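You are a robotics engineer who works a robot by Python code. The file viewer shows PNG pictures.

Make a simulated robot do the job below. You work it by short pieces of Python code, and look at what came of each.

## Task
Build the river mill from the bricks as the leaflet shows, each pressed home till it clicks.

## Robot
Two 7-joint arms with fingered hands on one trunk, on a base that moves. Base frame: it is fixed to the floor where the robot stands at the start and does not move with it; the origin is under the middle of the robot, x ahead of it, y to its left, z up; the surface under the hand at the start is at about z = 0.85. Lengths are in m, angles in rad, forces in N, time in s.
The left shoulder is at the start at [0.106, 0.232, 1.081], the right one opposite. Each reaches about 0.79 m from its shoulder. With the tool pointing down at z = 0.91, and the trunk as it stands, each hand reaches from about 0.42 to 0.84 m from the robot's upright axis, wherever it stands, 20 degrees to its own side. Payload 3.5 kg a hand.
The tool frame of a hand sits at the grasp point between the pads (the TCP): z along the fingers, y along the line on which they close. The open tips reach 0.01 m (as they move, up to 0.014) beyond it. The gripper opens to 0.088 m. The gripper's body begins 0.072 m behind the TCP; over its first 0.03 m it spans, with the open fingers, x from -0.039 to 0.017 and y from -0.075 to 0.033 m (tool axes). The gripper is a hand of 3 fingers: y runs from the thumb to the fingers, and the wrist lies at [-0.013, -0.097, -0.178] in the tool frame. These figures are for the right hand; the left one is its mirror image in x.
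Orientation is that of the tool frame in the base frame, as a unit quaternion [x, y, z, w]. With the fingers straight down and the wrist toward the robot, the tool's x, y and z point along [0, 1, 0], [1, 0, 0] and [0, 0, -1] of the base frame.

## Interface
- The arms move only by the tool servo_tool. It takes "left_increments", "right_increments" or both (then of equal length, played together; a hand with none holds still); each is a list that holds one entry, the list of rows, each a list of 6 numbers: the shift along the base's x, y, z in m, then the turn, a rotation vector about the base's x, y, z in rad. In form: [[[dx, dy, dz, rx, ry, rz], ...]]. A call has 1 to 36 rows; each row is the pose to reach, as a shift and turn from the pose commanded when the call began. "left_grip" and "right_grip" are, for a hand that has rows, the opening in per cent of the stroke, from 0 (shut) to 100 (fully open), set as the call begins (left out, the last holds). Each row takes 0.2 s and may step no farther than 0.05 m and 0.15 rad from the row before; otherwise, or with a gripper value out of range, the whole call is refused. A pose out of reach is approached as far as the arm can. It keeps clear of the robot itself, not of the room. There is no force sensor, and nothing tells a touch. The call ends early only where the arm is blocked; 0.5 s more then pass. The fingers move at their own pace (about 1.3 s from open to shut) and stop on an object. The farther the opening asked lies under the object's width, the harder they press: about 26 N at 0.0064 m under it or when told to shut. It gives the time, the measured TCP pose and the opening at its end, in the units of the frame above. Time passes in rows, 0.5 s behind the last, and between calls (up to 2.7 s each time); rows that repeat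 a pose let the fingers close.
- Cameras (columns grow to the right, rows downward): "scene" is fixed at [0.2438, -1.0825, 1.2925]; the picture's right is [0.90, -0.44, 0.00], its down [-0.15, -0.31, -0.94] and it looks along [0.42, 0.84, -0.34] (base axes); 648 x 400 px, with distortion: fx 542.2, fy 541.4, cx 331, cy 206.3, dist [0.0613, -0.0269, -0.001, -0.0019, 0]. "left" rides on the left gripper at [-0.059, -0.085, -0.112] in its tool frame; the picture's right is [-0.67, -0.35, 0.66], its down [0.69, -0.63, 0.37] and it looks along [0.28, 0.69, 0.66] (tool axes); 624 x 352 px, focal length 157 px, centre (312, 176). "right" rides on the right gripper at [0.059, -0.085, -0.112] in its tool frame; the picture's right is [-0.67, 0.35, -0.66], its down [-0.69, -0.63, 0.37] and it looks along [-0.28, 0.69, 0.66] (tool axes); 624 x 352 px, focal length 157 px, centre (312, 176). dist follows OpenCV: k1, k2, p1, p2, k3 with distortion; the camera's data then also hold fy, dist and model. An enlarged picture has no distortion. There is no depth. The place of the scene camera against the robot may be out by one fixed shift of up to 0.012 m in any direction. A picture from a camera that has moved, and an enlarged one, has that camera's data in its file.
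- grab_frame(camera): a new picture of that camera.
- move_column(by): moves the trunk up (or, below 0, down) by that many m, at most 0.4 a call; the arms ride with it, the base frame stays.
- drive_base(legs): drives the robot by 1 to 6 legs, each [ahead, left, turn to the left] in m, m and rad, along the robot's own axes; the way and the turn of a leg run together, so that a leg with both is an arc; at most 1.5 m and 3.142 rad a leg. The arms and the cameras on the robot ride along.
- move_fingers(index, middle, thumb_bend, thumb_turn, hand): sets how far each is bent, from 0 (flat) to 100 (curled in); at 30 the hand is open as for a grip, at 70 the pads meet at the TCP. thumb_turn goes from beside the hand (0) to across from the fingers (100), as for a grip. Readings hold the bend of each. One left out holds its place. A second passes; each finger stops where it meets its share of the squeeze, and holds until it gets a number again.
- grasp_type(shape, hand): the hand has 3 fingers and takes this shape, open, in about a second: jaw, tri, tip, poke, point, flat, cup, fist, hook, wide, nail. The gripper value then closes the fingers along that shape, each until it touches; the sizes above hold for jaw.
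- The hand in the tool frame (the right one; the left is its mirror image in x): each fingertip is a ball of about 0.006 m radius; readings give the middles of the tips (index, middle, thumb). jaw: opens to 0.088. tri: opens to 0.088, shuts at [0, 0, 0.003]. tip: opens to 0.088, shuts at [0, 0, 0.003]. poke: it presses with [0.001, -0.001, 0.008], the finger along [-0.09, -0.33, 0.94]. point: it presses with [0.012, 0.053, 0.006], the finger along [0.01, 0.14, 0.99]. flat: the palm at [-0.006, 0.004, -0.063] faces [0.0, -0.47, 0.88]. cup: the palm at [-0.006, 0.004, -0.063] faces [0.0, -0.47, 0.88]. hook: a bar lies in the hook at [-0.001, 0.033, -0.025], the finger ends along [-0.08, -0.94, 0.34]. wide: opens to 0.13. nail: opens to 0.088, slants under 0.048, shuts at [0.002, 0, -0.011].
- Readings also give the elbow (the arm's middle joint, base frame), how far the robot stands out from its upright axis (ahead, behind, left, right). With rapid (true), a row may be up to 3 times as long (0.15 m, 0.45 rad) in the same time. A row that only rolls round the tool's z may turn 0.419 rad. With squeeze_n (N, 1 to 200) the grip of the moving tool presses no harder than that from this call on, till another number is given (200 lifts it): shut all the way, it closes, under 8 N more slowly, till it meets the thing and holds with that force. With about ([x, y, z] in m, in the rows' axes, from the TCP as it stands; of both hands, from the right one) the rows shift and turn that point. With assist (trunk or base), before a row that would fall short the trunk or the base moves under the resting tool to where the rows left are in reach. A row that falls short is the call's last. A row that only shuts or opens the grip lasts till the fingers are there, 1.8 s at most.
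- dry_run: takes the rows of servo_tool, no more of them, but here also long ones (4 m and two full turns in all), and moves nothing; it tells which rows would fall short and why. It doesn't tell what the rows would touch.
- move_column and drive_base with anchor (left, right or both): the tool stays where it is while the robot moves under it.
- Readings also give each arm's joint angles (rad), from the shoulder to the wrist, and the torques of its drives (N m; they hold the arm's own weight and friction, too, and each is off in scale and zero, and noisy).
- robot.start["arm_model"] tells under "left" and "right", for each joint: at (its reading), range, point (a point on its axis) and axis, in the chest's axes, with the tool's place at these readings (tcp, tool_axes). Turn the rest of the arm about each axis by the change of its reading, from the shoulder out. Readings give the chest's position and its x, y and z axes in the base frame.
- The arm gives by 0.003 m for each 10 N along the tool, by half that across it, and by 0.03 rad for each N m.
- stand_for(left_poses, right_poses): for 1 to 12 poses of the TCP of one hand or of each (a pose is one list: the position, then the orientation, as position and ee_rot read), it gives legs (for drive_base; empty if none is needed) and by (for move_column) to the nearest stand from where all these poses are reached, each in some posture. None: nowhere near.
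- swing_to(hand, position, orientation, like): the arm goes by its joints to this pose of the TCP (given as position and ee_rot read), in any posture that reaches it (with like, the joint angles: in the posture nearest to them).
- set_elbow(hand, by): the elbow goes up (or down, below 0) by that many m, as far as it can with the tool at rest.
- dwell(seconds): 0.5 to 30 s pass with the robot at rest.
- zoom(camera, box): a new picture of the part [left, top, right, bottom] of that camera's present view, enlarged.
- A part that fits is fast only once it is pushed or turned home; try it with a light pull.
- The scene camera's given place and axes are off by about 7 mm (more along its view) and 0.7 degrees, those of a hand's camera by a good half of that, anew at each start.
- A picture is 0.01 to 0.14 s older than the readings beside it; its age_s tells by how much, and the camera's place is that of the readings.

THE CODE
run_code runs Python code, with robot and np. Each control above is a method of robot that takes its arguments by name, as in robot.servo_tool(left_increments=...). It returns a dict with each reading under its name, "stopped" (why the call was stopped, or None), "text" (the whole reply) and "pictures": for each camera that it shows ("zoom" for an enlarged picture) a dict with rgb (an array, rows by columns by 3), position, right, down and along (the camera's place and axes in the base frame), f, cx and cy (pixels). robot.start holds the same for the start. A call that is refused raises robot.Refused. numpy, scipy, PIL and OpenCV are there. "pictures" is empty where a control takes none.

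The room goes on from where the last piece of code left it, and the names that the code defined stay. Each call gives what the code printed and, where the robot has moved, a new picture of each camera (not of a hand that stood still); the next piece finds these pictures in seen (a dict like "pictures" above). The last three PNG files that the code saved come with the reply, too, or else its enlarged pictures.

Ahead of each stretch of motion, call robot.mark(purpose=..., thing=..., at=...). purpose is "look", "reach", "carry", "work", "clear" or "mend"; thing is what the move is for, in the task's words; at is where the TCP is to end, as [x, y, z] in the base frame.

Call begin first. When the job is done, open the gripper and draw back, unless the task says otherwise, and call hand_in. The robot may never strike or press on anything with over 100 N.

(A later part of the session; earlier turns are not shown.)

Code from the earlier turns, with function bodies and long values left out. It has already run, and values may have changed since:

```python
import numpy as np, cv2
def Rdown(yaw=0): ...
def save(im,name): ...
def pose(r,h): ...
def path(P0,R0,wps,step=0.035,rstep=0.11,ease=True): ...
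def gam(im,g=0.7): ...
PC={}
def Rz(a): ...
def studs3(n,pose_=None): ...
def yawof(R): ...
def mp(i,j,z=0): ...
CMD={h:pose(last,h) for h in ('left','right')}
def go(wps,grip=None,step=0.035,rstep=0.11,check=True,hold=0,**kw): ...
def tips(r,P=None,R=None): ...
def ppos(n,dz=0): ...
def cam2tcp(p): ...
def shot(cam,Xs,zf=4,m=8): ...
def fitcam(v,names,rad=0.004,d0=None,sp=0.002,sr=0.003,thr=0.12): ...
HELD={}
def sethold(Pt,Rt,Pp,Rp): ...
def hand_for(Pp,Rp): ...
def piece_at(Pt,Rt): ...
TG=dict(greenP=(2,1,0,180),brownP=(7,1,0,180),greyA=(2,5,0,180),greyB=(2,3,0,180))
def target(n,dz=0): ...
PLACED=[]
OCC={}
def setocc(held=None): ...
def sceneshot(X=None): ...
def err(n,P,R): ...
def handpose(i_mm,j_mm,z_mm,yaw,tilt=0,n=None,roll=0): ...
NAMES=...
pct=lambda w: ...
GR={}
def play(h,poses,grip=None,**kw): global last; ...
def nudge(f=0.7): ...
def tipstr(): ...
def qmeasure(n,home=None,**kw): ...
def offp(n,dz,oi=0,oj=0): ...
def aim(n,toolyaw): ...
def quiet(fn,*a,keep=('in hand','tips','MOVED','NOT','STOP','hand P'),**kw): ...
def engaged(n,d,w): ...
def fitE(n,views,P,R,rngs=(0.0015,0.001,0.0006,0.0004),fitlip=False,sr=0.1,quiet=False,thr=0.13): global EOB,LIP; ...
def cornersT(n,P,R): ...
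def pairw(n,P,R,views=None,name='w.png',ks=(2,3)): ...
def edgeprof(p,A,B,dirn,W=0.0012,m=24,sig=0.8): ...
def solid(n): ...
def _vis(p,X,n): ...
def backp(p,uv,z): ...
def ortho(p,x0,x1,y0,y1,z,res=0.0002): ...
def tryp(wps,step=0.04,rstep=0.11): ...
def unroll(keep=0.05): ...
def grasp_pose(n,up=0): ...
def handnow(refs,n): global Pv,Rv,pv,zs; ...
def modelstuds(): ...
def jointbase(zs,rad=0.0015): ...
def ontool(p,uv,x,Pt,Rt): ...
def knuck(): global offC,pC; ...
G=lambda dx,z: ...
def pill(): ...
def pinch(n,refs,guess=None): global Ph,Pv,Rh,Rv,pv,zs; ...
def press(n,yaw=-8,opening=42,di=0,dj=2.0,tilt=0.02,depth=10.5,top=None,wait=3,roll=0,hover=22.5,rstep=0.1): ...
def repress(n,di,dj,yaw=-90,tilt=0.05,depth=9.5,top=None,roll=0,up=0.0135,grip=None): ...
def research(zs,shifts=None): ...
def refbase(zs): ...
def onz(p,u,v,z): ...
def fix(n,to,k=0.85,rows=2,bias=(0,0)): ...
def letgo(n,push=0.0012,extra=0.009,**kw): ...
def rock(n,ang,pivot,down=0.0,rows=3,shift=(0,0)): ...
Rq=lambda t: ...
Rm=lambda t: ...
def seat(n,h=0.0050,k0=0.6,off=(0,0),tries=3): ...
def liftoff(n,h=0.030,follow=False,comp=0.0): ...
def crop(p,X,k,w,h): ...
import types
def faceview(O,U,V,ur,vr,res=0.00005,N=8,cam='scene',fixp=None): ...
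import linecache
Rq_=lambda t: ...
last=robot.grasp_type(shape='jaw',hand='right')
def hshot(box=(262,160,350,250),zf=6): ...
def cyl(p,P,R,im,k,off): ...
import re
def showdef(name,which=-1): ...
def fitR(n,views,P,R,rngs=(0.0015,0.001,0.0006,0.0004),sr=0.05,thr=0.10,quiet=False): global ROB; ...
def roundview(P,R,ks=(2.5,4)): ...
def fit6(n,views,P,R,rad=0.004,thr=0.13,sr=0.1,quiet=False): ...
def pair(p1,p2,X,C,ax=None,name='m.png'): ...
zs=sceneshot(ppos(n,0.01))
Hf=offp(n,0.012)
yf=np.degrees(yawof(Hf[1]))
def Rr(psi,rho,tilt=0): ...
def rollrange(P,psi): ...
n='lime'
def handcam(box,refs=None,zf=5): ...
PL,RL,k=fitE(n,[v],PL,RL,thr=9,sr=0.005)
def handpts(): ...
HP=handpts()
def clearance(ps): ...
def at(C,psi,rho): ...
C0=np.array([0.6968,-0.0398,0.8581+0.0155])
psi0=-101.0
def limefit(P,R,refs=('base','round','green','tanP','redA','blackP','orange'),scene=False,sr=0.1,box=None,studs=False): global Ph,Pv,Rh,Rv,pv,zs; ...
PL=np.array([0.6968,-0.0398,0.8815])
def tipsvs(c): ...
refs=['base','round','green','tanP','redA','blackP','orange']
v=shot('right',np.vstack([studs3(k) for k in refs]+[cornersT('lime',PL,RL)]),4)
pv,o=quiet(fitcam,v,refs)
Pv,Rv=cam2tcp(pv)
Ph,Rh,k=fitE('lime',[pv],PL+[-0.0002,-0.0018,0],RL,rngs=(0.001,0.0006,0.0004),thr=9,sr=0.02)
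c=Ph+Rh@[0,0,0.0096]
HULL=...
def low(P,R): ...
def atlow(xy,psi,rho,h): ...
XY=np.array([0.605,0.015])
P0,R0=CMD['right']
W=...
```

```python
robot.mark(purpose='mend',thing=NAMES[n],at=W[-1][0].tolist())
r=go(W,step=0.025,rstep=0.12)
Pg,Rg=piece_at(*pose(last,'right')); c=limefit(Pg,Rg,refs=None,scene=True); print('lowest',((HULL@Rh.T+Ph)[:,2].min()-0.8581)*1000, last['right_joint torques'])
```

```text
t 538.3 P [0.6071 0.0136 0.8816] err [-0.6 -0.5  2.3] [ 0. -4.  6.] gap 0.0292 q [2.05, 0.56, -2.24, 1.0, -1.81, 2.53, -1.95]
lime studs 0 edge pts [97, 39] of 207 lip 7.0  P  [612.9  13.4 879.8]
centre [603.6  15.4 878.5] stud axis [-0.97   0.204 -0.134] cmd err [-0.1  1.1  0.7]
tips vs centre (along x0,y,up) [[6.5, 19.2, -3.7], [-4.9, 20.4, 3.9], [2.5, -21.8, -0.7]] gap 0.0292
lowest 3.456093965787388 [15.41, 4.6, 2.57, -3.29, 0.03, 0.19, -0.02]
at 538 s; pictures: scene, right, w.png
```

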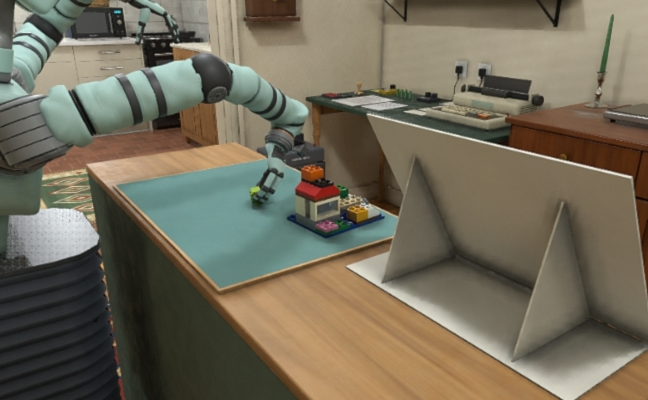

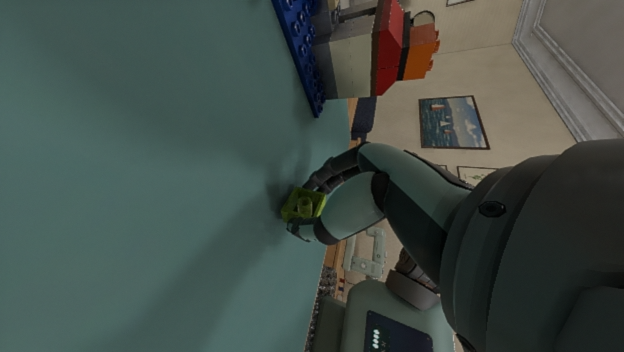

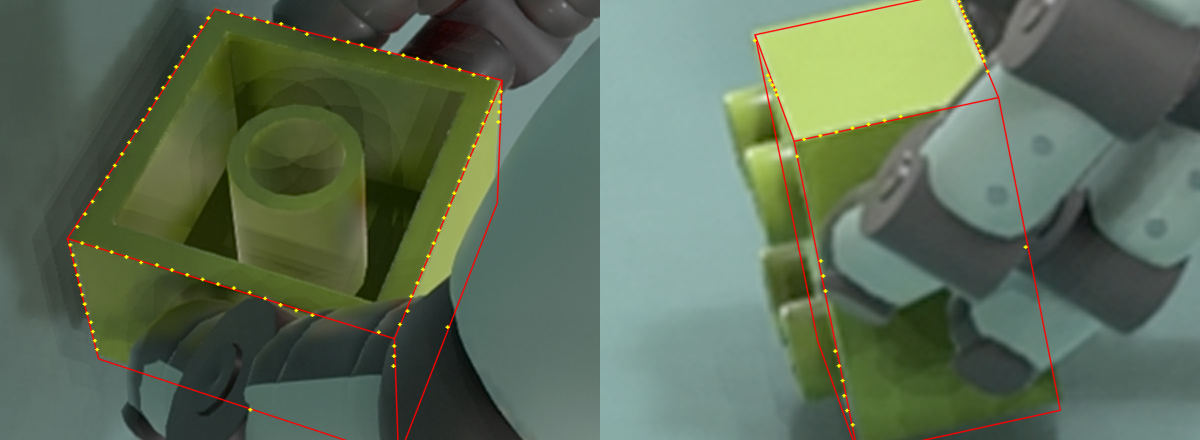

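```python
P0,R0=CMD['right']; x0=Rdown(np.radians(-101.5))[:,0]
C1=np.r_[c[:2]+x0[:2]*0.0018,0.8581+0.0165]; psi1=-101.7
play('right',[(P0-[0,0,0.002],R0),(P0-[0,0,0.0036],R0)])
P0,R0=CMD['right']
play('right',[(P0,R0)]*2,pct(0.046),squeeze_n=200)
nudge_=Pv-(P0+[0,0,0.0036]); CMD['right']=(P0+0.5*nudge_,R0)
W=[at(C1+[0,0,0.001],psi1,a) for a in (-30,-15,0,15,30,45)]+[at(C1,psi1,55)]
print(clearance(path(*CMD['right'],W,0.01,0.03)))
r=go(W,step=0.025,rstep=0.135)
Rs=np.stack([np.array([0,0,1.0]),np.cross(-x0,[0,0,1.0]),-x0],1); Ps=np.r_[C1[:2],0.8581+0.0158]-Rs@[0,0,0.0096]
c=limefit(Ps,Rs,refs=('base','round','green','tanP','redA','blackP','orange'),scene=True,sr=0.03)
```

```text
t 538.9 P [0.6079 0.013  0.8781] err [ 0.2 -1.1  2.4] [ 2. -6.  6.] gap 0.0292 q [2.05, 0.56, -2.24, 1.0, -1.81, 2.52, -1.94]
t 540.5 P [0.6075 0.0143 0.8758] err [-0.2  0.2  0.1] [ 0. -6.  6.] gap 0.0432 q [2.05, 0.56, -2.23, 1.0, -1.81, 2.52, -1.93]
[('mat', np.float64(3.1)), ('base', np.float64(64.0)), ('redA', np.float64(79.1)), ('blackP', np.float64(80.8))]
t 544.0 P [0.6029 0.0128 0.8779] err [-0.7 -2.2  0.5] [2. 3. 2.] gap 0.0432 q [2.17, 0.61, -2.15, 2.02, -2.61, 2.23, 0.11]

ref studs 26
lime studs 0 edge pts [102, 70] of 226 lip 7.0  P  [615.   12.8 873.8]
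centre [605.6  14.7 873.8] stud axis [-0.98   0.2    0.004] cmd err [-0.2 -1.1  1.2]
tips vs centre (along x0,y,up) [[3.0, 28.4, 7.3], [-5.3, 29.5, -4.3], [0.2, -28.1, 4.1]] gap 0.0432
at 544 s; pictures: scene, right, w.png
```

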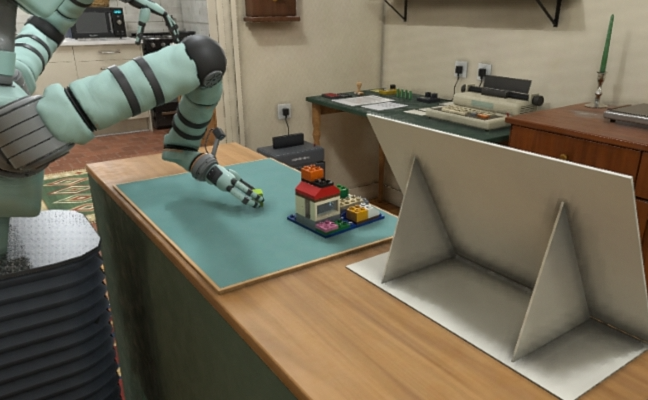

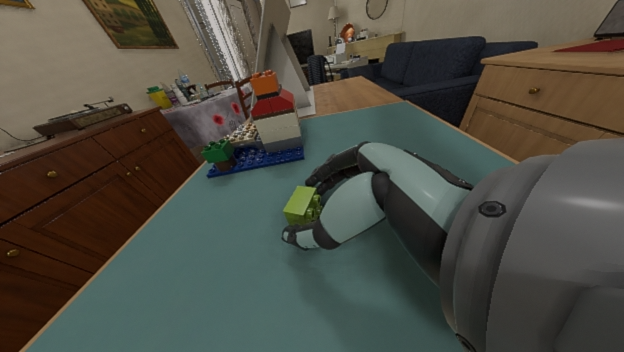

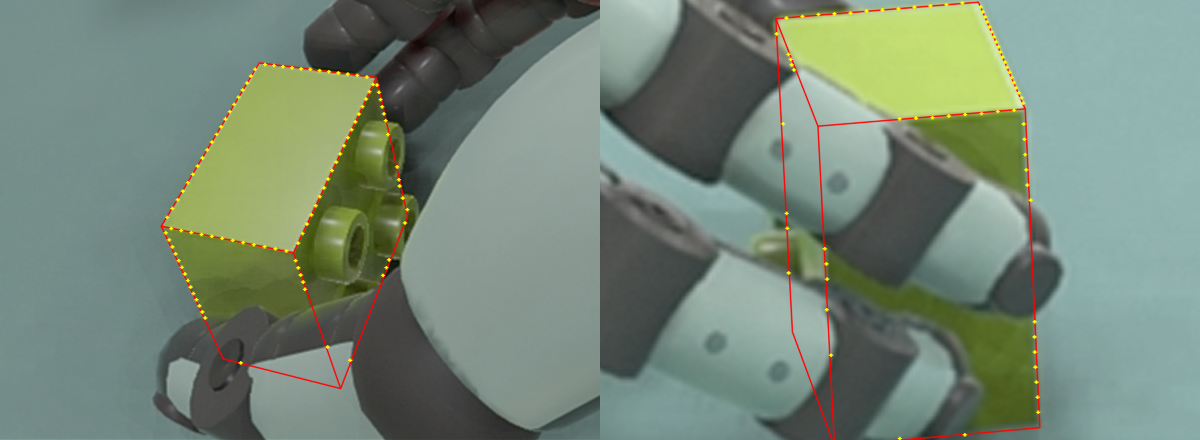

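```python
P0,R0=CMD['right']; H=(P0+x0*0.001-R0[:,1]*0.0006-[0,0,0.0008],R0)
r=play('right',[H]*3,pct(0.025),squeeze_n=5); print(tipstr())
c=limefit(Ph,Rh,refs=('base','round','green','tanP','redA','blackP','orange'),scene=True,sr=0.05)
XY=c[:2]+np.array([0.004,0.0])
P0,R0=CMD['right']
W=[(P0+[0,0,0.009],R0),atlow(XY,-100,30,0.014),atlow(XY,-94,-10,0.014),atlow(XY,-92,-28,0.008),atlow(XY,-92,-28,0.0015)]
print(tryp(W),clearance(path(*CMD['right'],W,0.01,0.03)),W[-1][0],piece_at(*W[-1])[1][:,2], min(low(*p) for p in path(*CMD['right'],W,0.01,0.03)[2:]))
```

```text
t 545.0 P [0.6037 0.0134 0.8777] err [-1.  -2.   1.1] [ 3.  3. -0.] gap 0.03 q [2.16, 0.61, -2.14, 2.01, -2.61, 2.23, 0.1]
[[4.9, 19.9, 2.9], [-9.4, 19.9, 2.9], [0.3, -20.7, 2.4]]

ref studs 29
lime studs 0 edge pts [98, 81] of 217 lip 7.0  P  [614.6  11.9 874.1]
centre [605.3  13.9 874.1] stud axis [-0.978  0.208  0.002] cmd err [-0.1 -0.6  0.5]
tips vs centre (along x0,y,up) [[4.4, 19.2, 5.2], [-3.9, 19.1, -6.5], [1.3, -21.5, 1.9]] gap 0.03
every row is in reach [('mat', np.float64(0.8)), ('base', np.float64(62.5)), ('green', np.float64(87.5)), ('creamB', np.float64(87.9))] [0.61179965 0.01340769 0.87234268] [-0.12447521  0.01010974  0.99217121] 0.0014999999999999458
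at 545 s; pictures: scene, right, w.png
```

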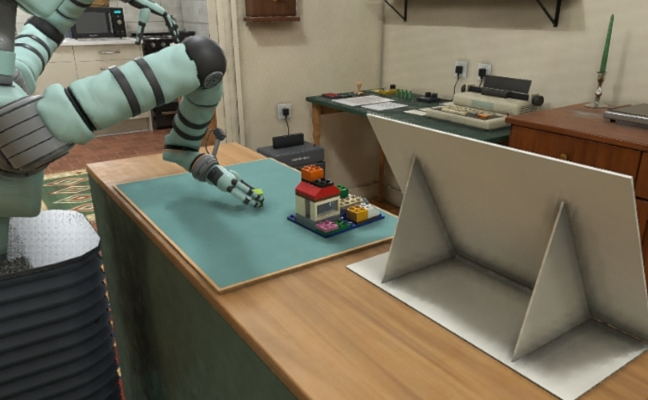

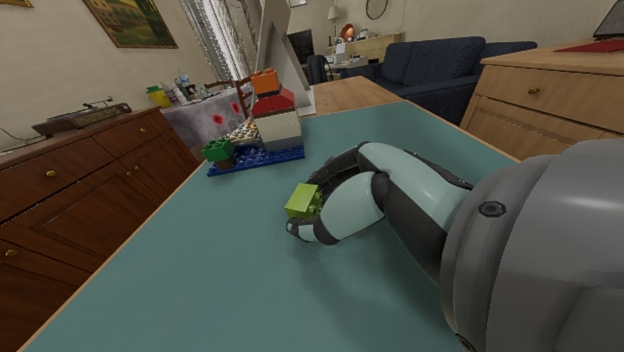

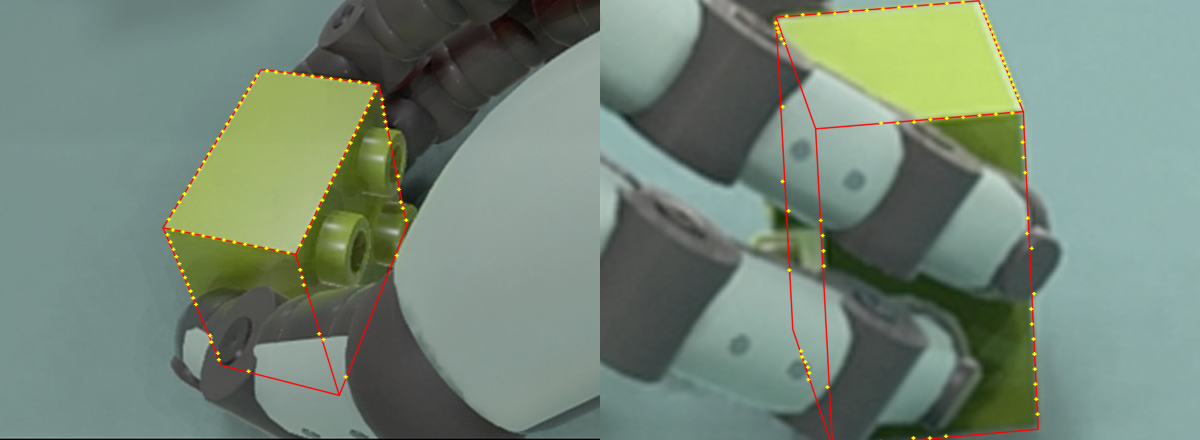

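```python
W=[(P0+[0,0,0.009],R0),atlow(XY,-100,30,0.014),atlow(XY,-94,-8,0.014),atlow(XY,-92,-25,0.008),atlow(XY,-92,-25,0.002)]
robot.mark(purpose='mend',thing=NAMES[n],at=W[-1][0].tolist())
r=go(W,step=0.025,rstep=0.13)
Pg,Rg=piece_at(*pose(last,'right')); c=limefit(Pg,Rg,refs=None,scene=True); print('lowest',((HULL@Rh.T+Ph)[:,2].min()-0.8581)*1000, last['right_joint torques'])
```

```text
t 548.2 P [0.6118 0.0101 0.8746] err [ 0.1 -3.3  0.9] [ 1. -5.  2.] gap 0.0293 q [2.13, 0.65, -2.17, 1.26, -1.81, 2.24, -1.61]
lime studs 0 edge pts [62, 90] of 228 lip 7.0  P  [611.2  11.8 864.4]
centre [609.4  11.8 873.9] stud axis [-0.187 -0.001  0.982] cmd err [-0.2 -1.4  1.1]
tips vs centre (along x0,y,up) [[4.7, 18.6, -4.1], [-7.7, 19.6, 2.2], [1.3, -21.0, -1.3]] gap 0.0293
lowest 3.2597325567669255 [15.15, 4.03, 3.46, -3.03, -0.12, 0.15, 0.05]
at 548 s; pictures: scene, right, w.png
```

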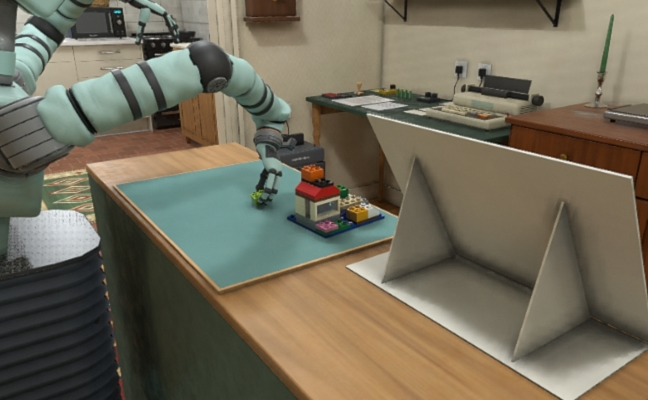

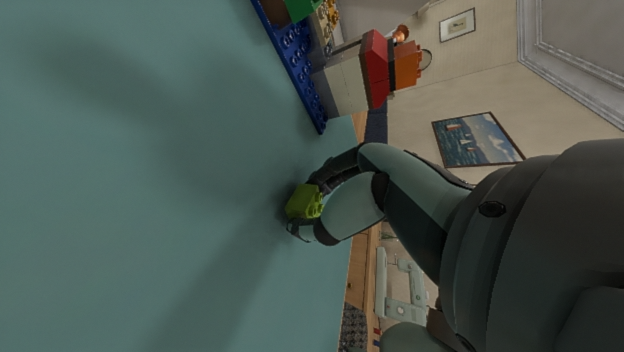

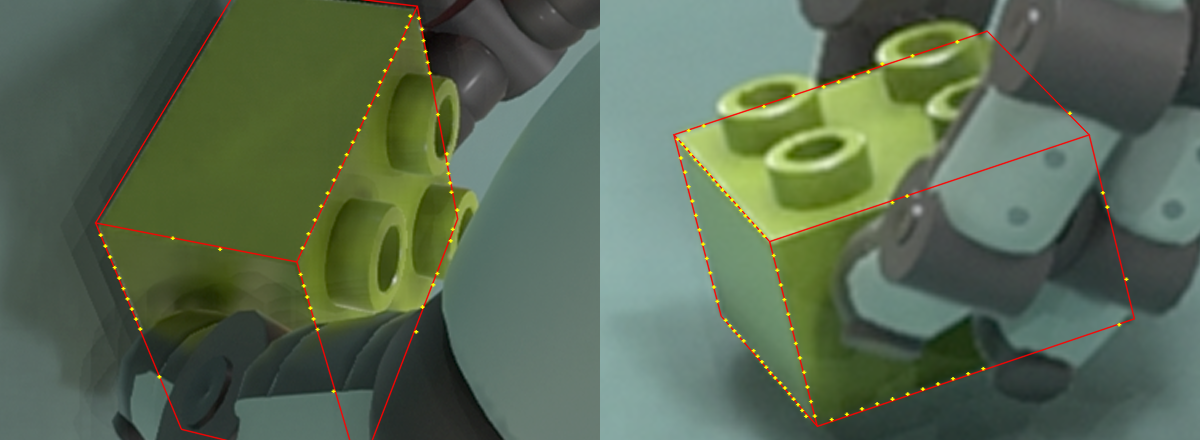

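```python
P0,R0=CMD['right']
play('right',[(P0-[0,0,0.003],R0)])
P1,R1=CMD['right']
play('right',[(P1,R1)]*2,pct(0.042),squeeze_n=200)
CMD['right']=(P1+0.5*(Pv-P0),R1)
psi2=np.degrees(np.arctan2(Rv[1,1],Rv[0,1])); x0=Rdown(np.radians(psi2))[:,0]
PC[n]['pose']=np.r_[c[:2]+x0[:2]*0.002,0.8581,np.radians(psi2)]
GR[n]=dict(yaw=psi2,width=0.032,z=0.016,extra=0.010,dx=0.0013,dy=0.0004)
robot.mark(purpose='reach',thing=NAMES[n],at=grasp_pose(n)[0].tolist())
r=go([grasp_pose(n,0)],step=0.02,rstep=0.12)
c=limefit(ppos(n),Rz(PC[n]['pose'][3]),refs=None,scene=True,sr=0.02,studs=True)
```

```text
t 548.7 P [0.6115 0.0106 0.8706] err [-0.2 -2.8 -0.1] [-5. -3.  1.] gap 0.0293 q [2.12, 0.64, -2.17, 1.25, -1.81, 2.24, -1.61]
t 550.0 P [0.6114 0.0104 0.8709] err [-0.3 -3.   0.2] [-5. -5.  1.] gap 0.0404 q [2.12, 0.64, -2.17, 1.25, -1.81, 2.24, -1.61]
t 551.4 P [0.6123 0.0109 0.8743] err [-0.4 -0.4  0.2] [-0. -2.  2.] gap 0.0403 q [2.17, 0.8, -2.04, 1.65, -1.99, 2.0, -0.96]
lime studs 5 edge pts [108, 45] of 216 lip 7.0  P  [609.5  12.7 858.1]
centre [609.6  12.7 867.7] stud axis [0.005 0.003 1.   ] cmd err [-0.8  0.8  0. ]
tips vs centre (along x0,y,up) [[7.7, 26.3, 3.8], [-6.8, 26.2, 2.7], [2.3, -26.4, 4.4]] gap 0.0403
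at 551 s; pictures: scene, right, w.png
```

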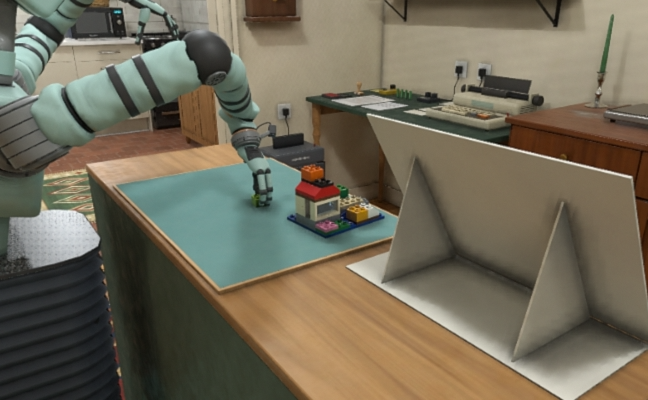

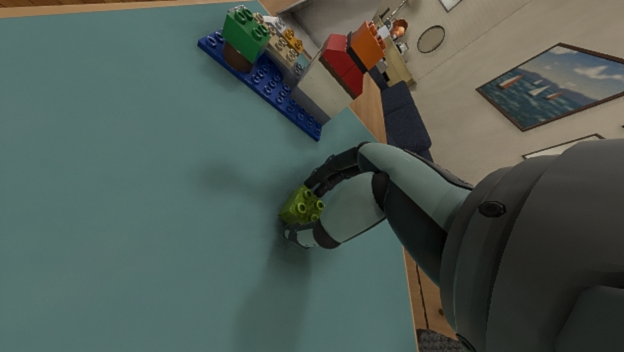

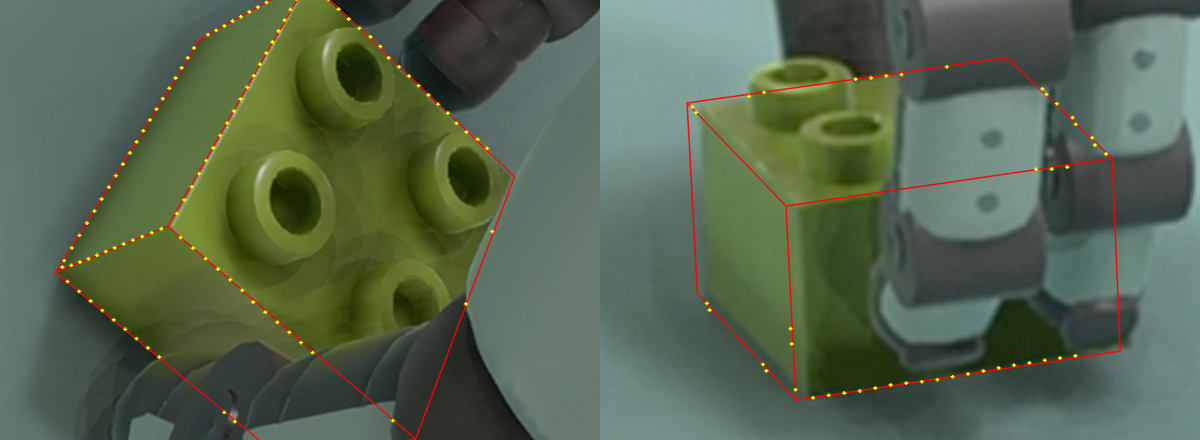

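```python
P0,R0=CMD['right']; H=(P0-x0*0.0008,R0)
r=play('right',[H]*3,pct(0.025),squeeze_n=5); print(tipstr())
c=limefit(Ph,Rh,refs=('base','round','green','tanP','redA','blackP','orange'),scene=True,sr=0.02,studs=True)
PC[n]['pose']=np.r_[Ph[:2],0.8581,np.arctan2(Rh[1,0],Rh[0,0])]; aim(n,-90); print(HELD['p']*1000)
if abs(HELD['p'][0]+0.0013)<0.003 and abs(HELD['p'][2]-0.016)<0.003:
    robot.mark(purpose='carry',thing=NAMES[n],at=hand_for(*target(n))[0].tolist())
    P0,R0=CMD['right']; Hf=offp(n,0.012); yf=np.degrees(yawof(Hf[1])); print(Hf[0],yf)
    W=[(P0+[0,0,0.012],R0),(P0+[0.018,-0.004,0.045],-89),(np.array([0.715,-0.04,0.955]),yf-3),offp(n,0.027,-0.003,0.003),Hf]
    print(clearance(path(*CMD['right'],W,0.01,0.03)))
    r=go(W,step=0.03,rstep=0.10)
    if r and not r.get('bad'): d,w=qmeasure(n)
```

```text
t 552.7 P [0.6117 0.0115 0.8748] err [-0.2  0.2  0.7] [-2.  4.  0.] gap 0.0287 q [2.17, 0.8, -2.04, 1.66, -1.99, 2.0, -0.97]
[[4.9, 18.8, 3.6], [-9.1, 20.4, 3.0], [-0.2, -20.9, 2.1]]

ref studs 28
lime studs 4 edge pts [103, 77] of 240 lip 7.0  P  [610.6  12.5 859. ]
centre [610.6  12.5 868.6] stud axis [0.007 0.003 1.   ] cmd err [-0.3  1.1  1. ]
tips vs centre (along x0,y,up) [[5.9, 18.8, 2.9], [-8.1, 20.4, 3.5], [0.8, -20.9, 4.4]] gap 0.0287
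Traceback (most recent call last):
  File "code344", line 4, in <module>
    PC[n]['pose']=np.r_[Ph[:2],0.8581,np.arctan2(Rh[1,0],Rh[0,0])]; aim(n,-90); print(HELD['p']*1000)
                                                                    ~~~^^^^^^^
  File "code114", line 8, in aim
    TG[n]=(i,j,z,a+b); y=np.degrees(yawof(hand_for(*target(n))[1])-PC['base']['pose'][3]); e_=abs((y-toolyaw+180)%360-180)
                                                    ~~~~~~^^^
  File "code51", line 11, in target
    i,j,z,a=TG[n]; return mp(i,j,z+dz),Rz(PC['base']['pose'][3]+np.radians(a))
                          ~~^^^^^^^^^^
  File "code25", line 5, in mp
    x,y,z0,a=PC['base']['pose']; return np.array([x,y,z0+HP+z])+Rz(a)@np.array([(i-5)*PITCH,(j-4)*PITCH,0])
                                        ~~~~~~~~^^^^^^^^^^^^^^^
ValueError: setting an array element with a sequence. The requested array has an inhomogeneous shape after 1 dimensions. The detected shape was (3,) + inhomogeneous part.
at 553 s; pictures: scene, right, w.png
```

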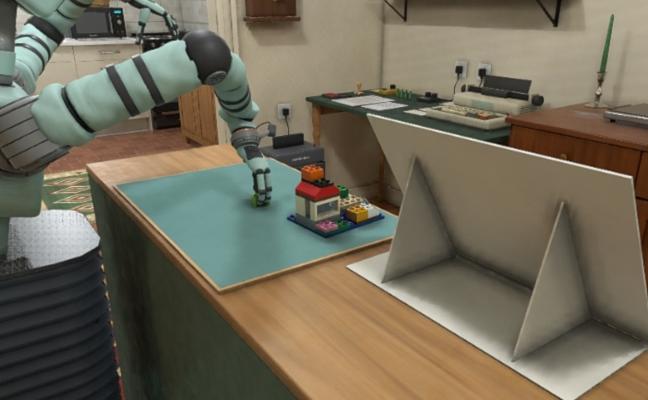

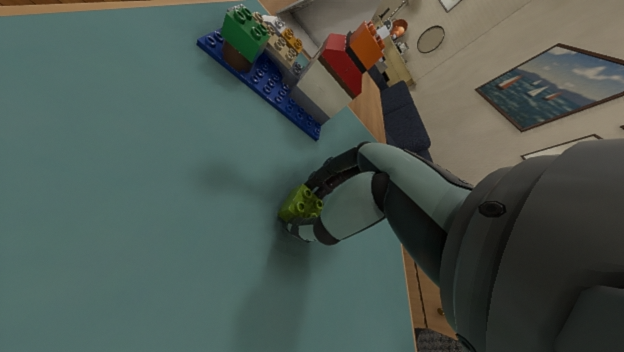

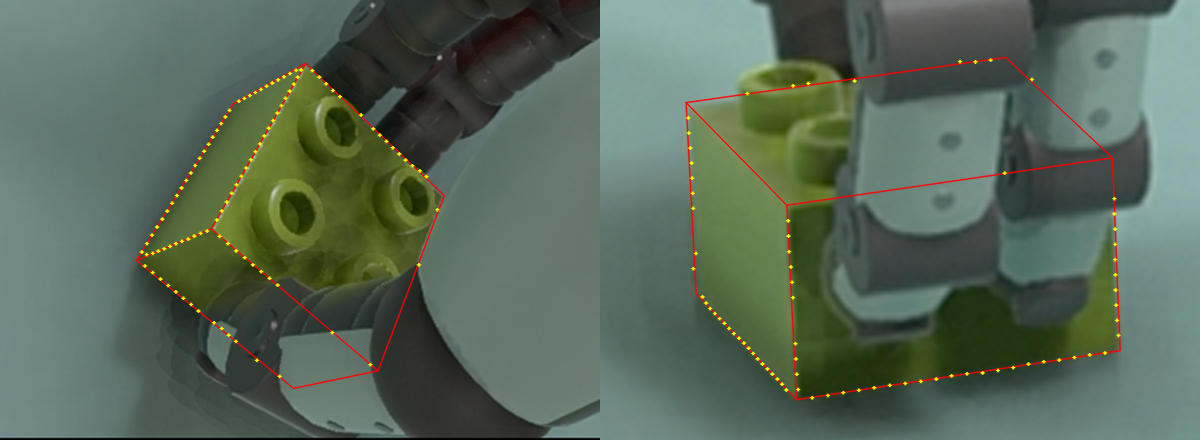

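```python
HPTS=HP
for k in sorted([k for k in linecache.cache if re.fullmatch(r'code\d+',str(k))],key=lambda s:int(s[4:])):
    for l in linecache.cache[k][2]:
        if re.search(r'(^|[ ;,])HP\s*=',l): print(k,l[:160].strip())
import dis
mine={'J','am','ch','H','T','W','XY','C0','C1','c','v','O','B_','I','res','e','keys','z','a','b','im','us','vs','red','g','m','s','t','hi','lo','CT','PL','RL','HULL','x0','yb','yf','refs','via','X','SA','SB','row','gl','gh','pr','u','old','c0','zt','Rs','Ps','HP','P1','R1','P2','R2','k','o','r','out','P','R','f','i','src','dd'}
def gl_(co):
    s={i.argval for i in dis.get_instructions(co) if i.opname=='LOAD_GLOBAL'}
    for c_ in co.co_consts:
        if hasattr(c_,'co_code'): s|=gl_(c_)
    return s
for k_,f_ in list(globals().items()):
    if isinstance(f_,types.FunctionType) and f_.__code__.co_filename.startswith('code'):
        x_=gl_(f_.__code__)&mine
        if x_: print(k_,x_,end='; ')
```

```text
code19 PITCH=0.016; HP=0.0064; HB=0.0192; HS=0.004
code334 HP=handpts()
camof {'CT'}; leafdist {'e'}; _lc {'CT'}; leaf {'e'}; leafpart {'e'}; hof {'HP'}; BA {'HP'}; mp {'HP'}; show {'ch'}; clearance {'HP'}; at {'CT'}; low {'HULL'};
at 553 s; pictures: none, as the robot has not moved
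```

```python
HP=0.0064
def clearance(ps):
    best={}
    for P,R in ps:
        X=HPTS@R.T+P; best['mat']=min(best.get('mat',9),X[:,2].min()-0.8581)
        for k in ['base']+list(PLACED):
            pc=PC[k]; L=(X-pc['pose'][:3])@Rz(pc['pose'][3]); hs=np.array([pc['nx']*0.008,pc['ny']*0.008,(pc['h']+0.0045)/2]); L[:,2]-=hs[2]
            best[k]=min(best.get(k,9),np.linalg.norm(np.maximum(np.abs(L)-hs,0),axis=1).min())
    return [(k,round(float(x)*1000,1)) for k,x in sorted(best.items(),key=lambda t:t[1])[:4]]
TG[n]=(8,7,0.0384,0); aim(n,-90); print(HELD['p']*1000,target(n)[0])
if abs(HELD['p'][0]+0.0013)<0.003 and abs(HELD['p'][2]-0.016)<0.003:
    robot.mark(purpose='carry',thing=NAMES[n],at=hand_for(*target(n))[0].tolist())
    P0,R0=CMD['right']; Hf=offp(n,0.012); yf=np.degrees(yawof(Hf[1])); print(Hf[0],yf)
    W=[(P0+[0,0,0.012],R0),(P0+[0.018,-0.004,0.045],-89),(np.array([0.715,-0.04,0.955]),yf-3),offp(n,0.027,-0.003,0.003),Hf]
    cl=clearance(path(*CMD['right'],W,0.01,0.03)); print(cl)
    if cl[0][1]>2:
        r=go(W,step=0.03,rstep=0.10)
        if r and not r.get('bad'): d,w=qmeasure(n)
```

```text
aim (8, 7, 0.0384, 270) off 0.5
[-1.06788763  0.05369716 16.09846763] [ 0.75755473 -0.08172145  0.90293154]
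[ 0.7585109  -0.08150651  0.93103569] -76.79669283618544
Traceback (most recent call last):
  File "code346", line 15, in <module>
    cl=clearance(path(*CMD['right'],W,0.01,0.03)); print(cl)
                 ~~~~^^^^^^^^^^^^^^^^^^^^^^^^^^^
  File "code10", line 9, in path
    L=[max(np.linalg.norm(Ps[i+1]-Ps[i])/step,np.linalg.norm(Rot.from_matrix(Rs[i+1]@Rs[i].T).as_rotvec())/rstep,1e-3) for i in range(len(wps))]
                                                                             ~~~~~~~^~~~~~~~
ValueError: matmul: Input operand 0 does not have enough dimensions (has 0, gufunc core with signature (n?,k),(k,m?)->(n?,m?) requires 1)
at 553 s; pictures: none, as the robot has not moved
```

```python
W=[(P0+[0,0,0.012],R0),(P0+[0.018,-0.004,0.045],Rr(-89,0)),(np.array([0.715,-0.04,0.955]),Rr(yf-3,0)),offp(n,0.027,-0.003,0.003),Hf]
cl=clearance(path(*CMD['right'],W,0.01,0.03)); print(cl)
if cl[0][1]>2:
    r=go(W,step=0.03,rstep=0.10)
    if r and not r.get('bad'): d,w=qmeasure(n)
```

```text
[('mat', 9.8), ('green', 16.5), ('redA', 23.1), ('tanP', 25.7)]
t 555.1 P [ 0.7584 -0.0819  0.9325] err [-0.1 -0.4  1.5] [-9.  2.  0.] gap 0.0286 q [2.16, 0.83, -2.17, 1.12, -2.02, 1.81, -1.65]
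cmd err [0.4 0.7 1. ] [-7.  3. -1.] | in hand [-0.8 -0.2 15.9] tips [[5.5, -19.0, 12.4], [-8.5, -20.5, 13.0], [0.8, 20.7, 13.8]] | >> lime off target (i,j,up) mm [ 0.73  0.77 13.13] turn mrad [ -4. -13.   2.] | lime studs [3, 3] drop 0 rms 0.16 | lime studs+edges 6 179 moved 0.08
at 555 s; pictures: scene, right, m.png
```

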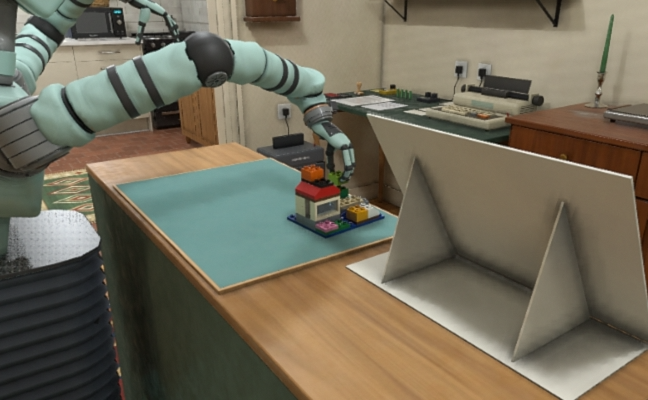

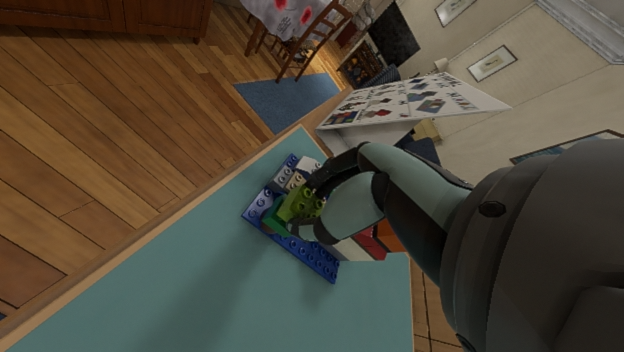

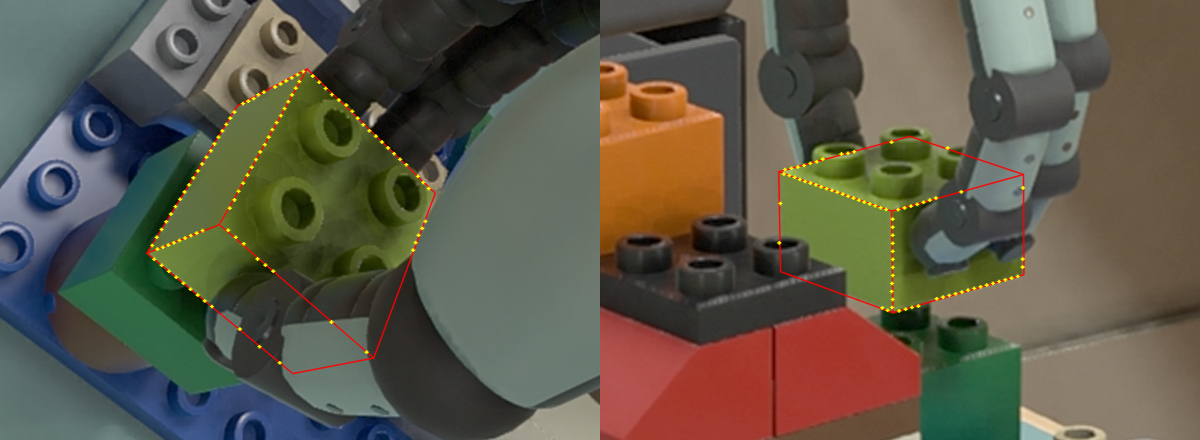

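```python
d,w=seat(n,h=0.0048,k0=0.6,tries=2)
```

```text
t 556.0 P [ 0.7588 -0.0815  0.923 ] err [ 0.2  0.2 -0.7] [-3. -5.  1.] gap 0.0286 q [2.15, 0.82, -2.17, 1.12, -2.02, 1.8, -1.65]
cmd err [ 0.   0.8 -0.8] [-3. -4.  1.] | in hand [-0.9 -0.2 15.9] tips [[5.7, -19.0, 12.4], [-8.3, -20.5, 13.1], [1.0, 20.7, 13.8]] | >> lime off target (i,j,up) mm [0.21 0.67 3.98] turn mrad [-4.  0.  1.] | lime studs [3, 3] drop 0 rms 0.15 | lime studs+edges 6 169 moved 0.1 
t 557.6 P [ 0.7584 -0.0842  0.9232] err [-0.2 -1.8 -0.1] [-3. -7.  2.] gap 0.0286 q [2.14, 0.83, -2.17, 1.12, -2.02, 1.8, -1.64]
BASE MOVED [ 0.  -0.4  0.  -2.7] 23 | cmd err [-0.  -0.3 -1.3] [-4. -4.  2.] | in hand [-0.5 -0.8 15.7] tips [[5.4, -19.6, 12.2], [-8.9, -19.9, 13.1], [0.1, 21.2, 13.8]] | >> lime off target (i,j,up) mm [0.01 0.17 3.34] turn mrad [  4. -13.   5.] | lime studs [3, 3] drop 0 rms 0.19 | lime studs+edges 6 161 moved 0.17 
ENGAGED
at 558 s; pictures: scene, right, m.png
```

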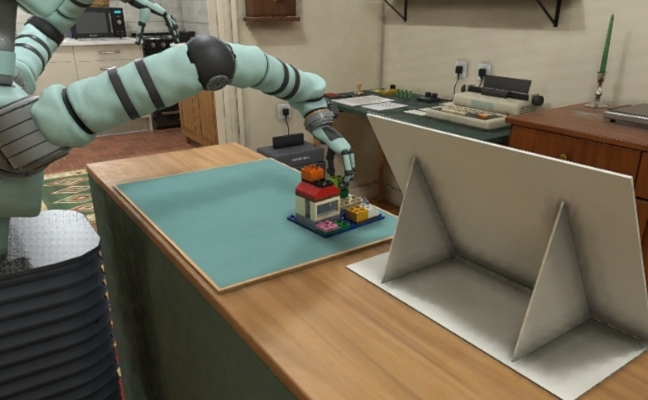

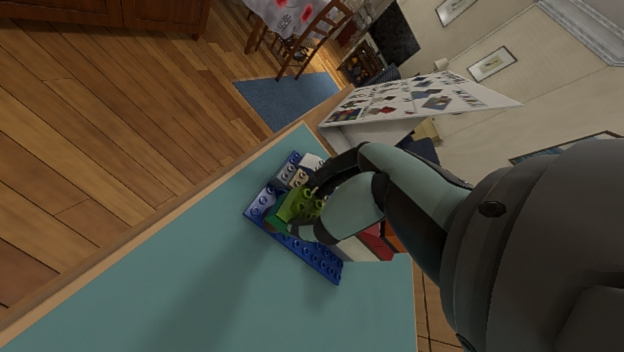

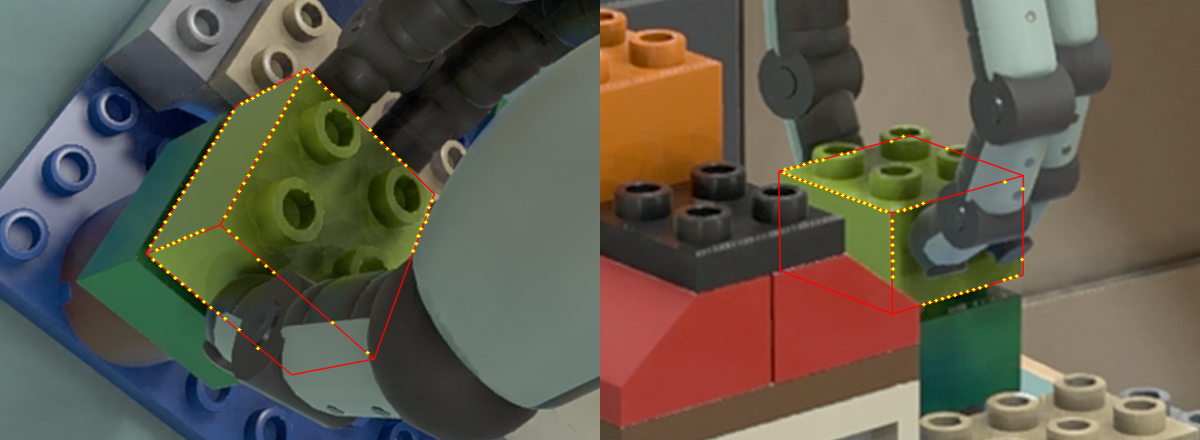

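```python
d,w=letgo(n,push=0.0006)
if engaged(n,d,w):
    nudge(0.7); d,w=press(n,yaw=-90,opening=10,di=3.0,dj=0.0,tilt=0.05,depth=7.5,wait=3)
```

```text
t 558.1 P [ 0.7581 -0.0842  0.9229] err [-0.5 -1.8  0.2] [-3. -7.  2.] gap 0.0282 q [2.14, 0.83, -2.17, 1.12, -2.02, 1.8, -1.64]
t 560.5 P [ 0.7594 -0.0833  0.9439] err [ 0.8 -0.9 -1.2] [-3. -5.  2.] gap 0.0403 q [2.18, 0.83, -2.18, 1.11, -2.01, 1.83, -1.69]
cmd err [ 0.2 -0.2 -2.3] [-4. -4.  1.] | in hand [-0.6 -0.9 36.7] tips [[6.7, -27.4, 33.9], [-8.3, -26.1, 33.3], [1.7, 25.7, 34.0]] | >> lime off target (i,j,up) mm [-0.02  0.26  3.22] turn mrad [  6. -28.   2.] | lime studs [3, 3] drop 0 rms 0.13 | lime studs+edges 6 188 moved 0.09 
t 562.8 P [ 0.7582 -0.0825  0.9353] err [-2.5 -0.9  8.7] [  3. -12.   5.] gap 0.0075 q [2.17, 0.81, -2.19, 1.13, -2.04, 1.81, -1.64]
torque q1 5.97
cmd err [-1.6  0.6  8.1] [ 3. -9.  2.] | in hand [-2.  -0.6 32. ] tips [[6.3, -6.9, 29.3], [-7.4, -9.1, 29.4], [1.2, 12.1, 29.6]] | >> lime off target (i,j,up) mm [-0.14  0.03 -0.19] turn mrad [-4. -0.  1.] | lime studs [1, 1] drop 0 rms 0.0 | lime studs+edges 2 205 moved 0.41 
tips [[6.3, -6.9, 29.3], [-7.4, -9.1, 29.4], [1.2, 12.1, 29.6]]
at 563 s; pictures: scene, right, m.png
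```

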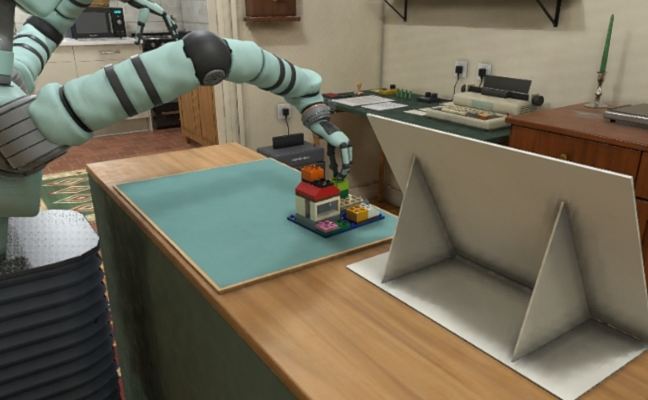

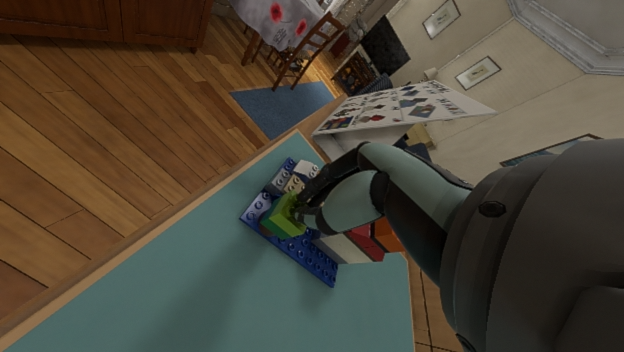

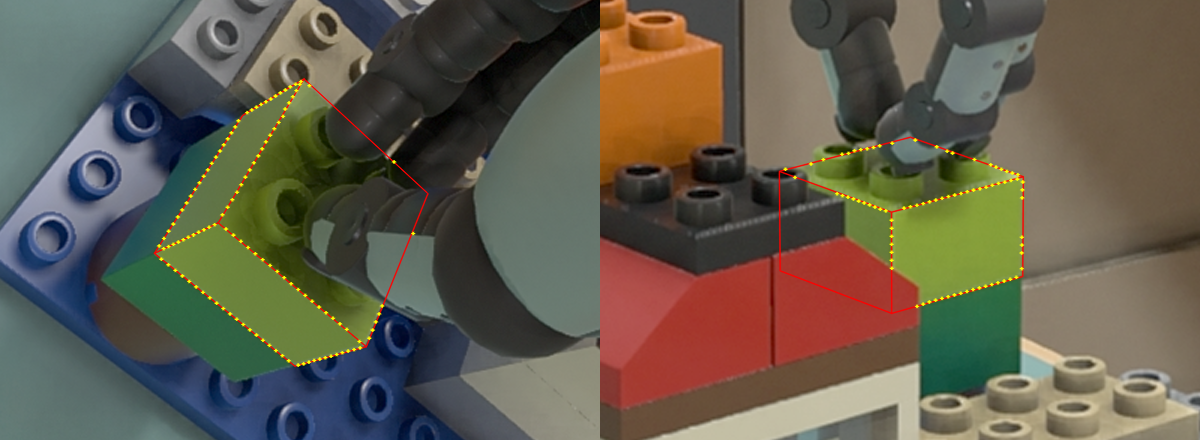

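```python
ok=liftoff(n,h=0.034,comp=0.5)
```

```text
t 564.6 P [ 0.7577 -0.0829  0.9609] err [-2.2 -1.6  0.3] [ 4. -2.  2.] gap 0.0091 q [2.23, 0.82, -2.21, 1.13, -2.03, 1.85, -1.7]
cmd err [-1.7 -0.4  0.1] [ 6. -1.  0.] | in hand [-0.7 -1.5 57.8] tips [[5.6, -9.9, 54.4], [-9.5, -11.0, 55.2], [1.3, 11.4, 54.4]] | >> lime off target (i,j,up) mm [-0.03 -0.53  0.02] turn mrad [14. -1. -0.] | lime studs [3, 4] drop 0 rms 0.23 | lime studs+edges 7 215 moved 0.21 
NOT HOME
at 565 s; pictures: scene, right, m.png
```

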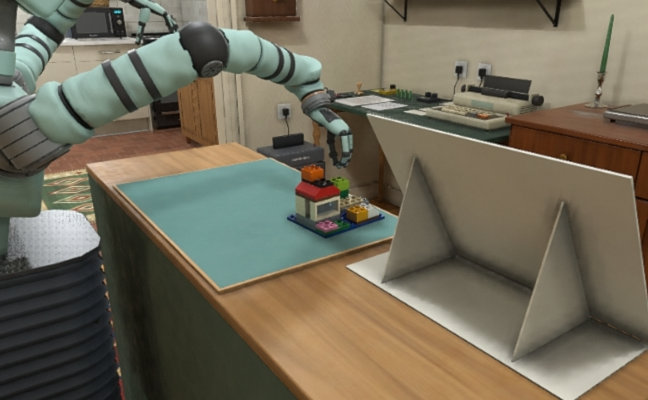

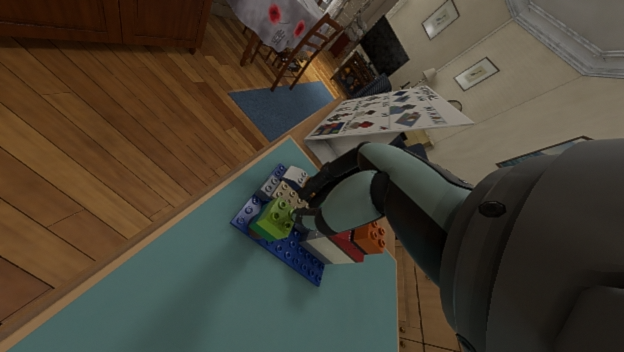

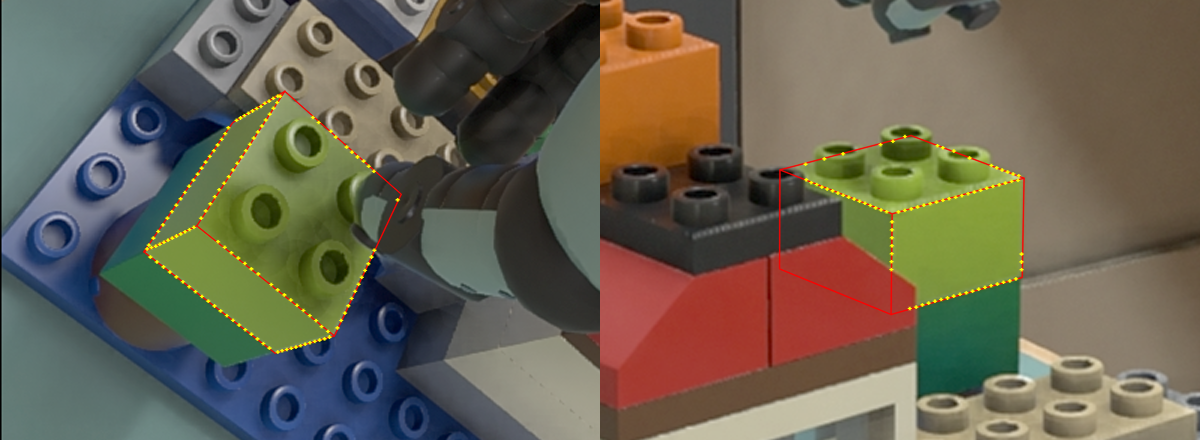

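```python
def treecheck(rep=2):
    global pv,zs
    for _ in range(rep):
        setocc(('lime',)+target('lime',0)); zs=sceneshot(); quiet(refbase,zs); zh=sceneshot(mp(8,7,0.035))
        refs=['base','tanP','arch','white','yellow','redA','blackP','orange']
        X=np.vstack([studs3(k) for k in refs]); X=X[np.linalg.norm((X-mp(8,7,0))[:,:2],axis=1)<0.08]
        v=shot('right',np.vstack([X,cornersT('lime',*target('lime'))]),5); pv,o=quiet(fitcam,v,refs)
        for k in ('lime','green','round'):
            setocc(('lime',)+target('lime',0)); OCC.pop(k,None)
            if k=='round': P1,R1,_k=fitR(k,[pv,zh],*target(k),rngs=(0.001,0.0006,0.0004),thr=9,quiet=True)
            else: P1,R1,_k=fitE(k,[pv,zh],*target(k),rngs=(0.001,0.0006,0.0004),thr=0.13 if k=='lime' else 9,quiet=True)
            err(k,P1,R1)
    return zh
zh=treecheck()
a=gam(crop(pv,mp(8,7,0.02),2.2,700,700),0.65); b=gam(crop(zh,mp(8,7,0.035),4,600,700),0.7); save(np.hstack([a,b]),'c.png')
```

```text
>> lime off target (i,j,up) mm [-0.01 -0.47 -0.04] turn mrad [13.  0.  0.]
>> green off target (i,j,up) mm [-0.04 -0.27  0.11] turn mrad [13. -4.  1.]
>> round off target (i,j,up) mm [0.69 1.12 3.23] turn mrad [-4. 13. -0.]


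>> lime off target (i,j,up) mm [-0.01 -0.47 -0.03] turn mrad [12.  0.  0.]
>> green off target (i,j,up) mm [-0.05 -0.29  0.1 ] turn mrad [11. -2.  1.]
>> round off target (i,j,up) mm [0.67 1.08 3.09] turn mrad [-3. 12.  1.]
at 565 s; pictures: c.png
```

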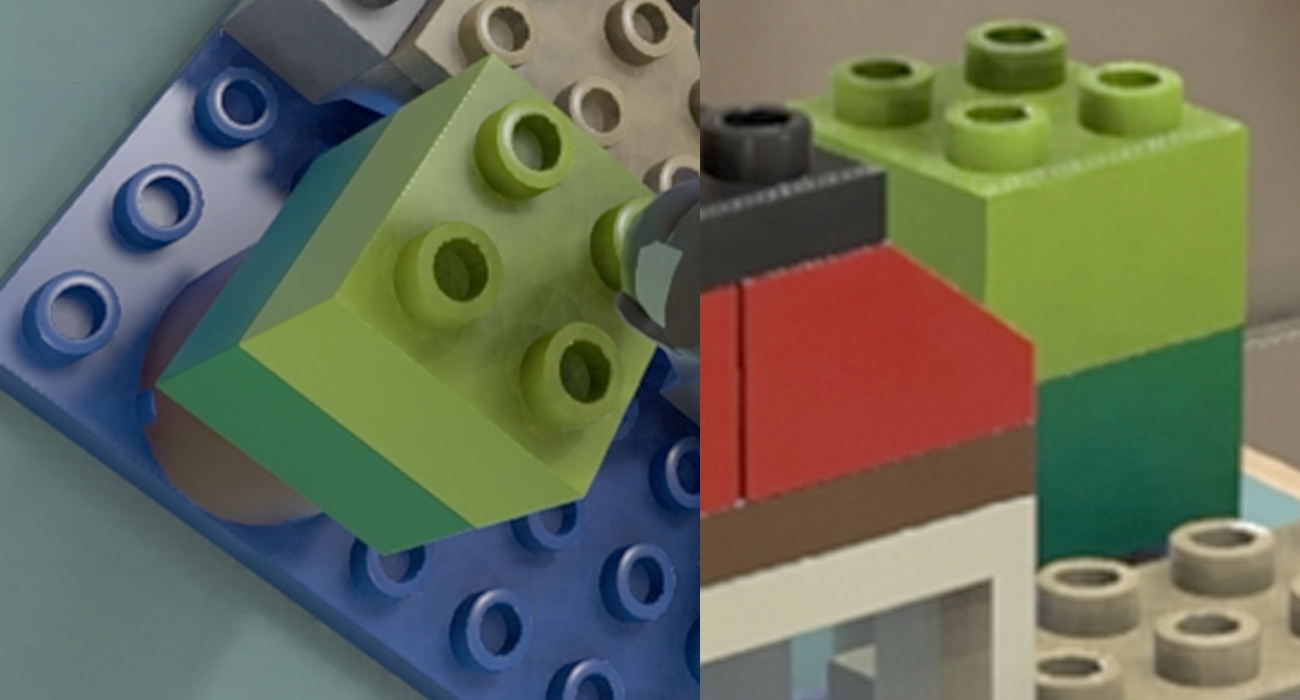

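```python
FREE=np.array(last['right_fingertips'])
robot.mark(purpose='work',thing=NAMES['round'],at=handpose(3,0,31,-90,0,n)[0].tolist())
nudge(0.7); d,w=press(n,yaw=-90,opening=10,di=3.2,dj=0.0,tilt=0.085,depth=6.8,wait=0,hover=24)
print((np.array(last['right_fingertips'])-FREE)*1000)
```

```text
t 566.6 P [ 0.7601 -0.0821  0.9339] err [-0.8 -0.6  6.6] [ 1. -6.  7.] gap 0.0101 q [2.17, 0.78, -2.21, 1.11, -2.05, 1.82, -1.64]
torque q1 7.32
cmd err [-0.   0.8  6.8] [-0. -4.  2.] | lime NOT FOUND 1 | in hand [-3.6 -1.9 31.3] tips [[8.5, -10.2, 28.4], [-6.5, -11.3, 29.3], [4.1, 11.9, 28.3]] | >> lime off target (i,j,up) mm [-0.07 -0.05 -0.17] turn mrad [-1. -1. -1.] | lime studs+edges 1 206 moved 0.38 
tips [[8.5, -10.2, 28.4], [-6.5, -11.3, 29.3], [4.1, 11.9, 28.3]]
[[ 0.   0.   0. ]
 [ 0.   0.   0. ]
 [-0.1 -0.8 -0.8]]
at 567 s; pictures: scene, right, m.png
```

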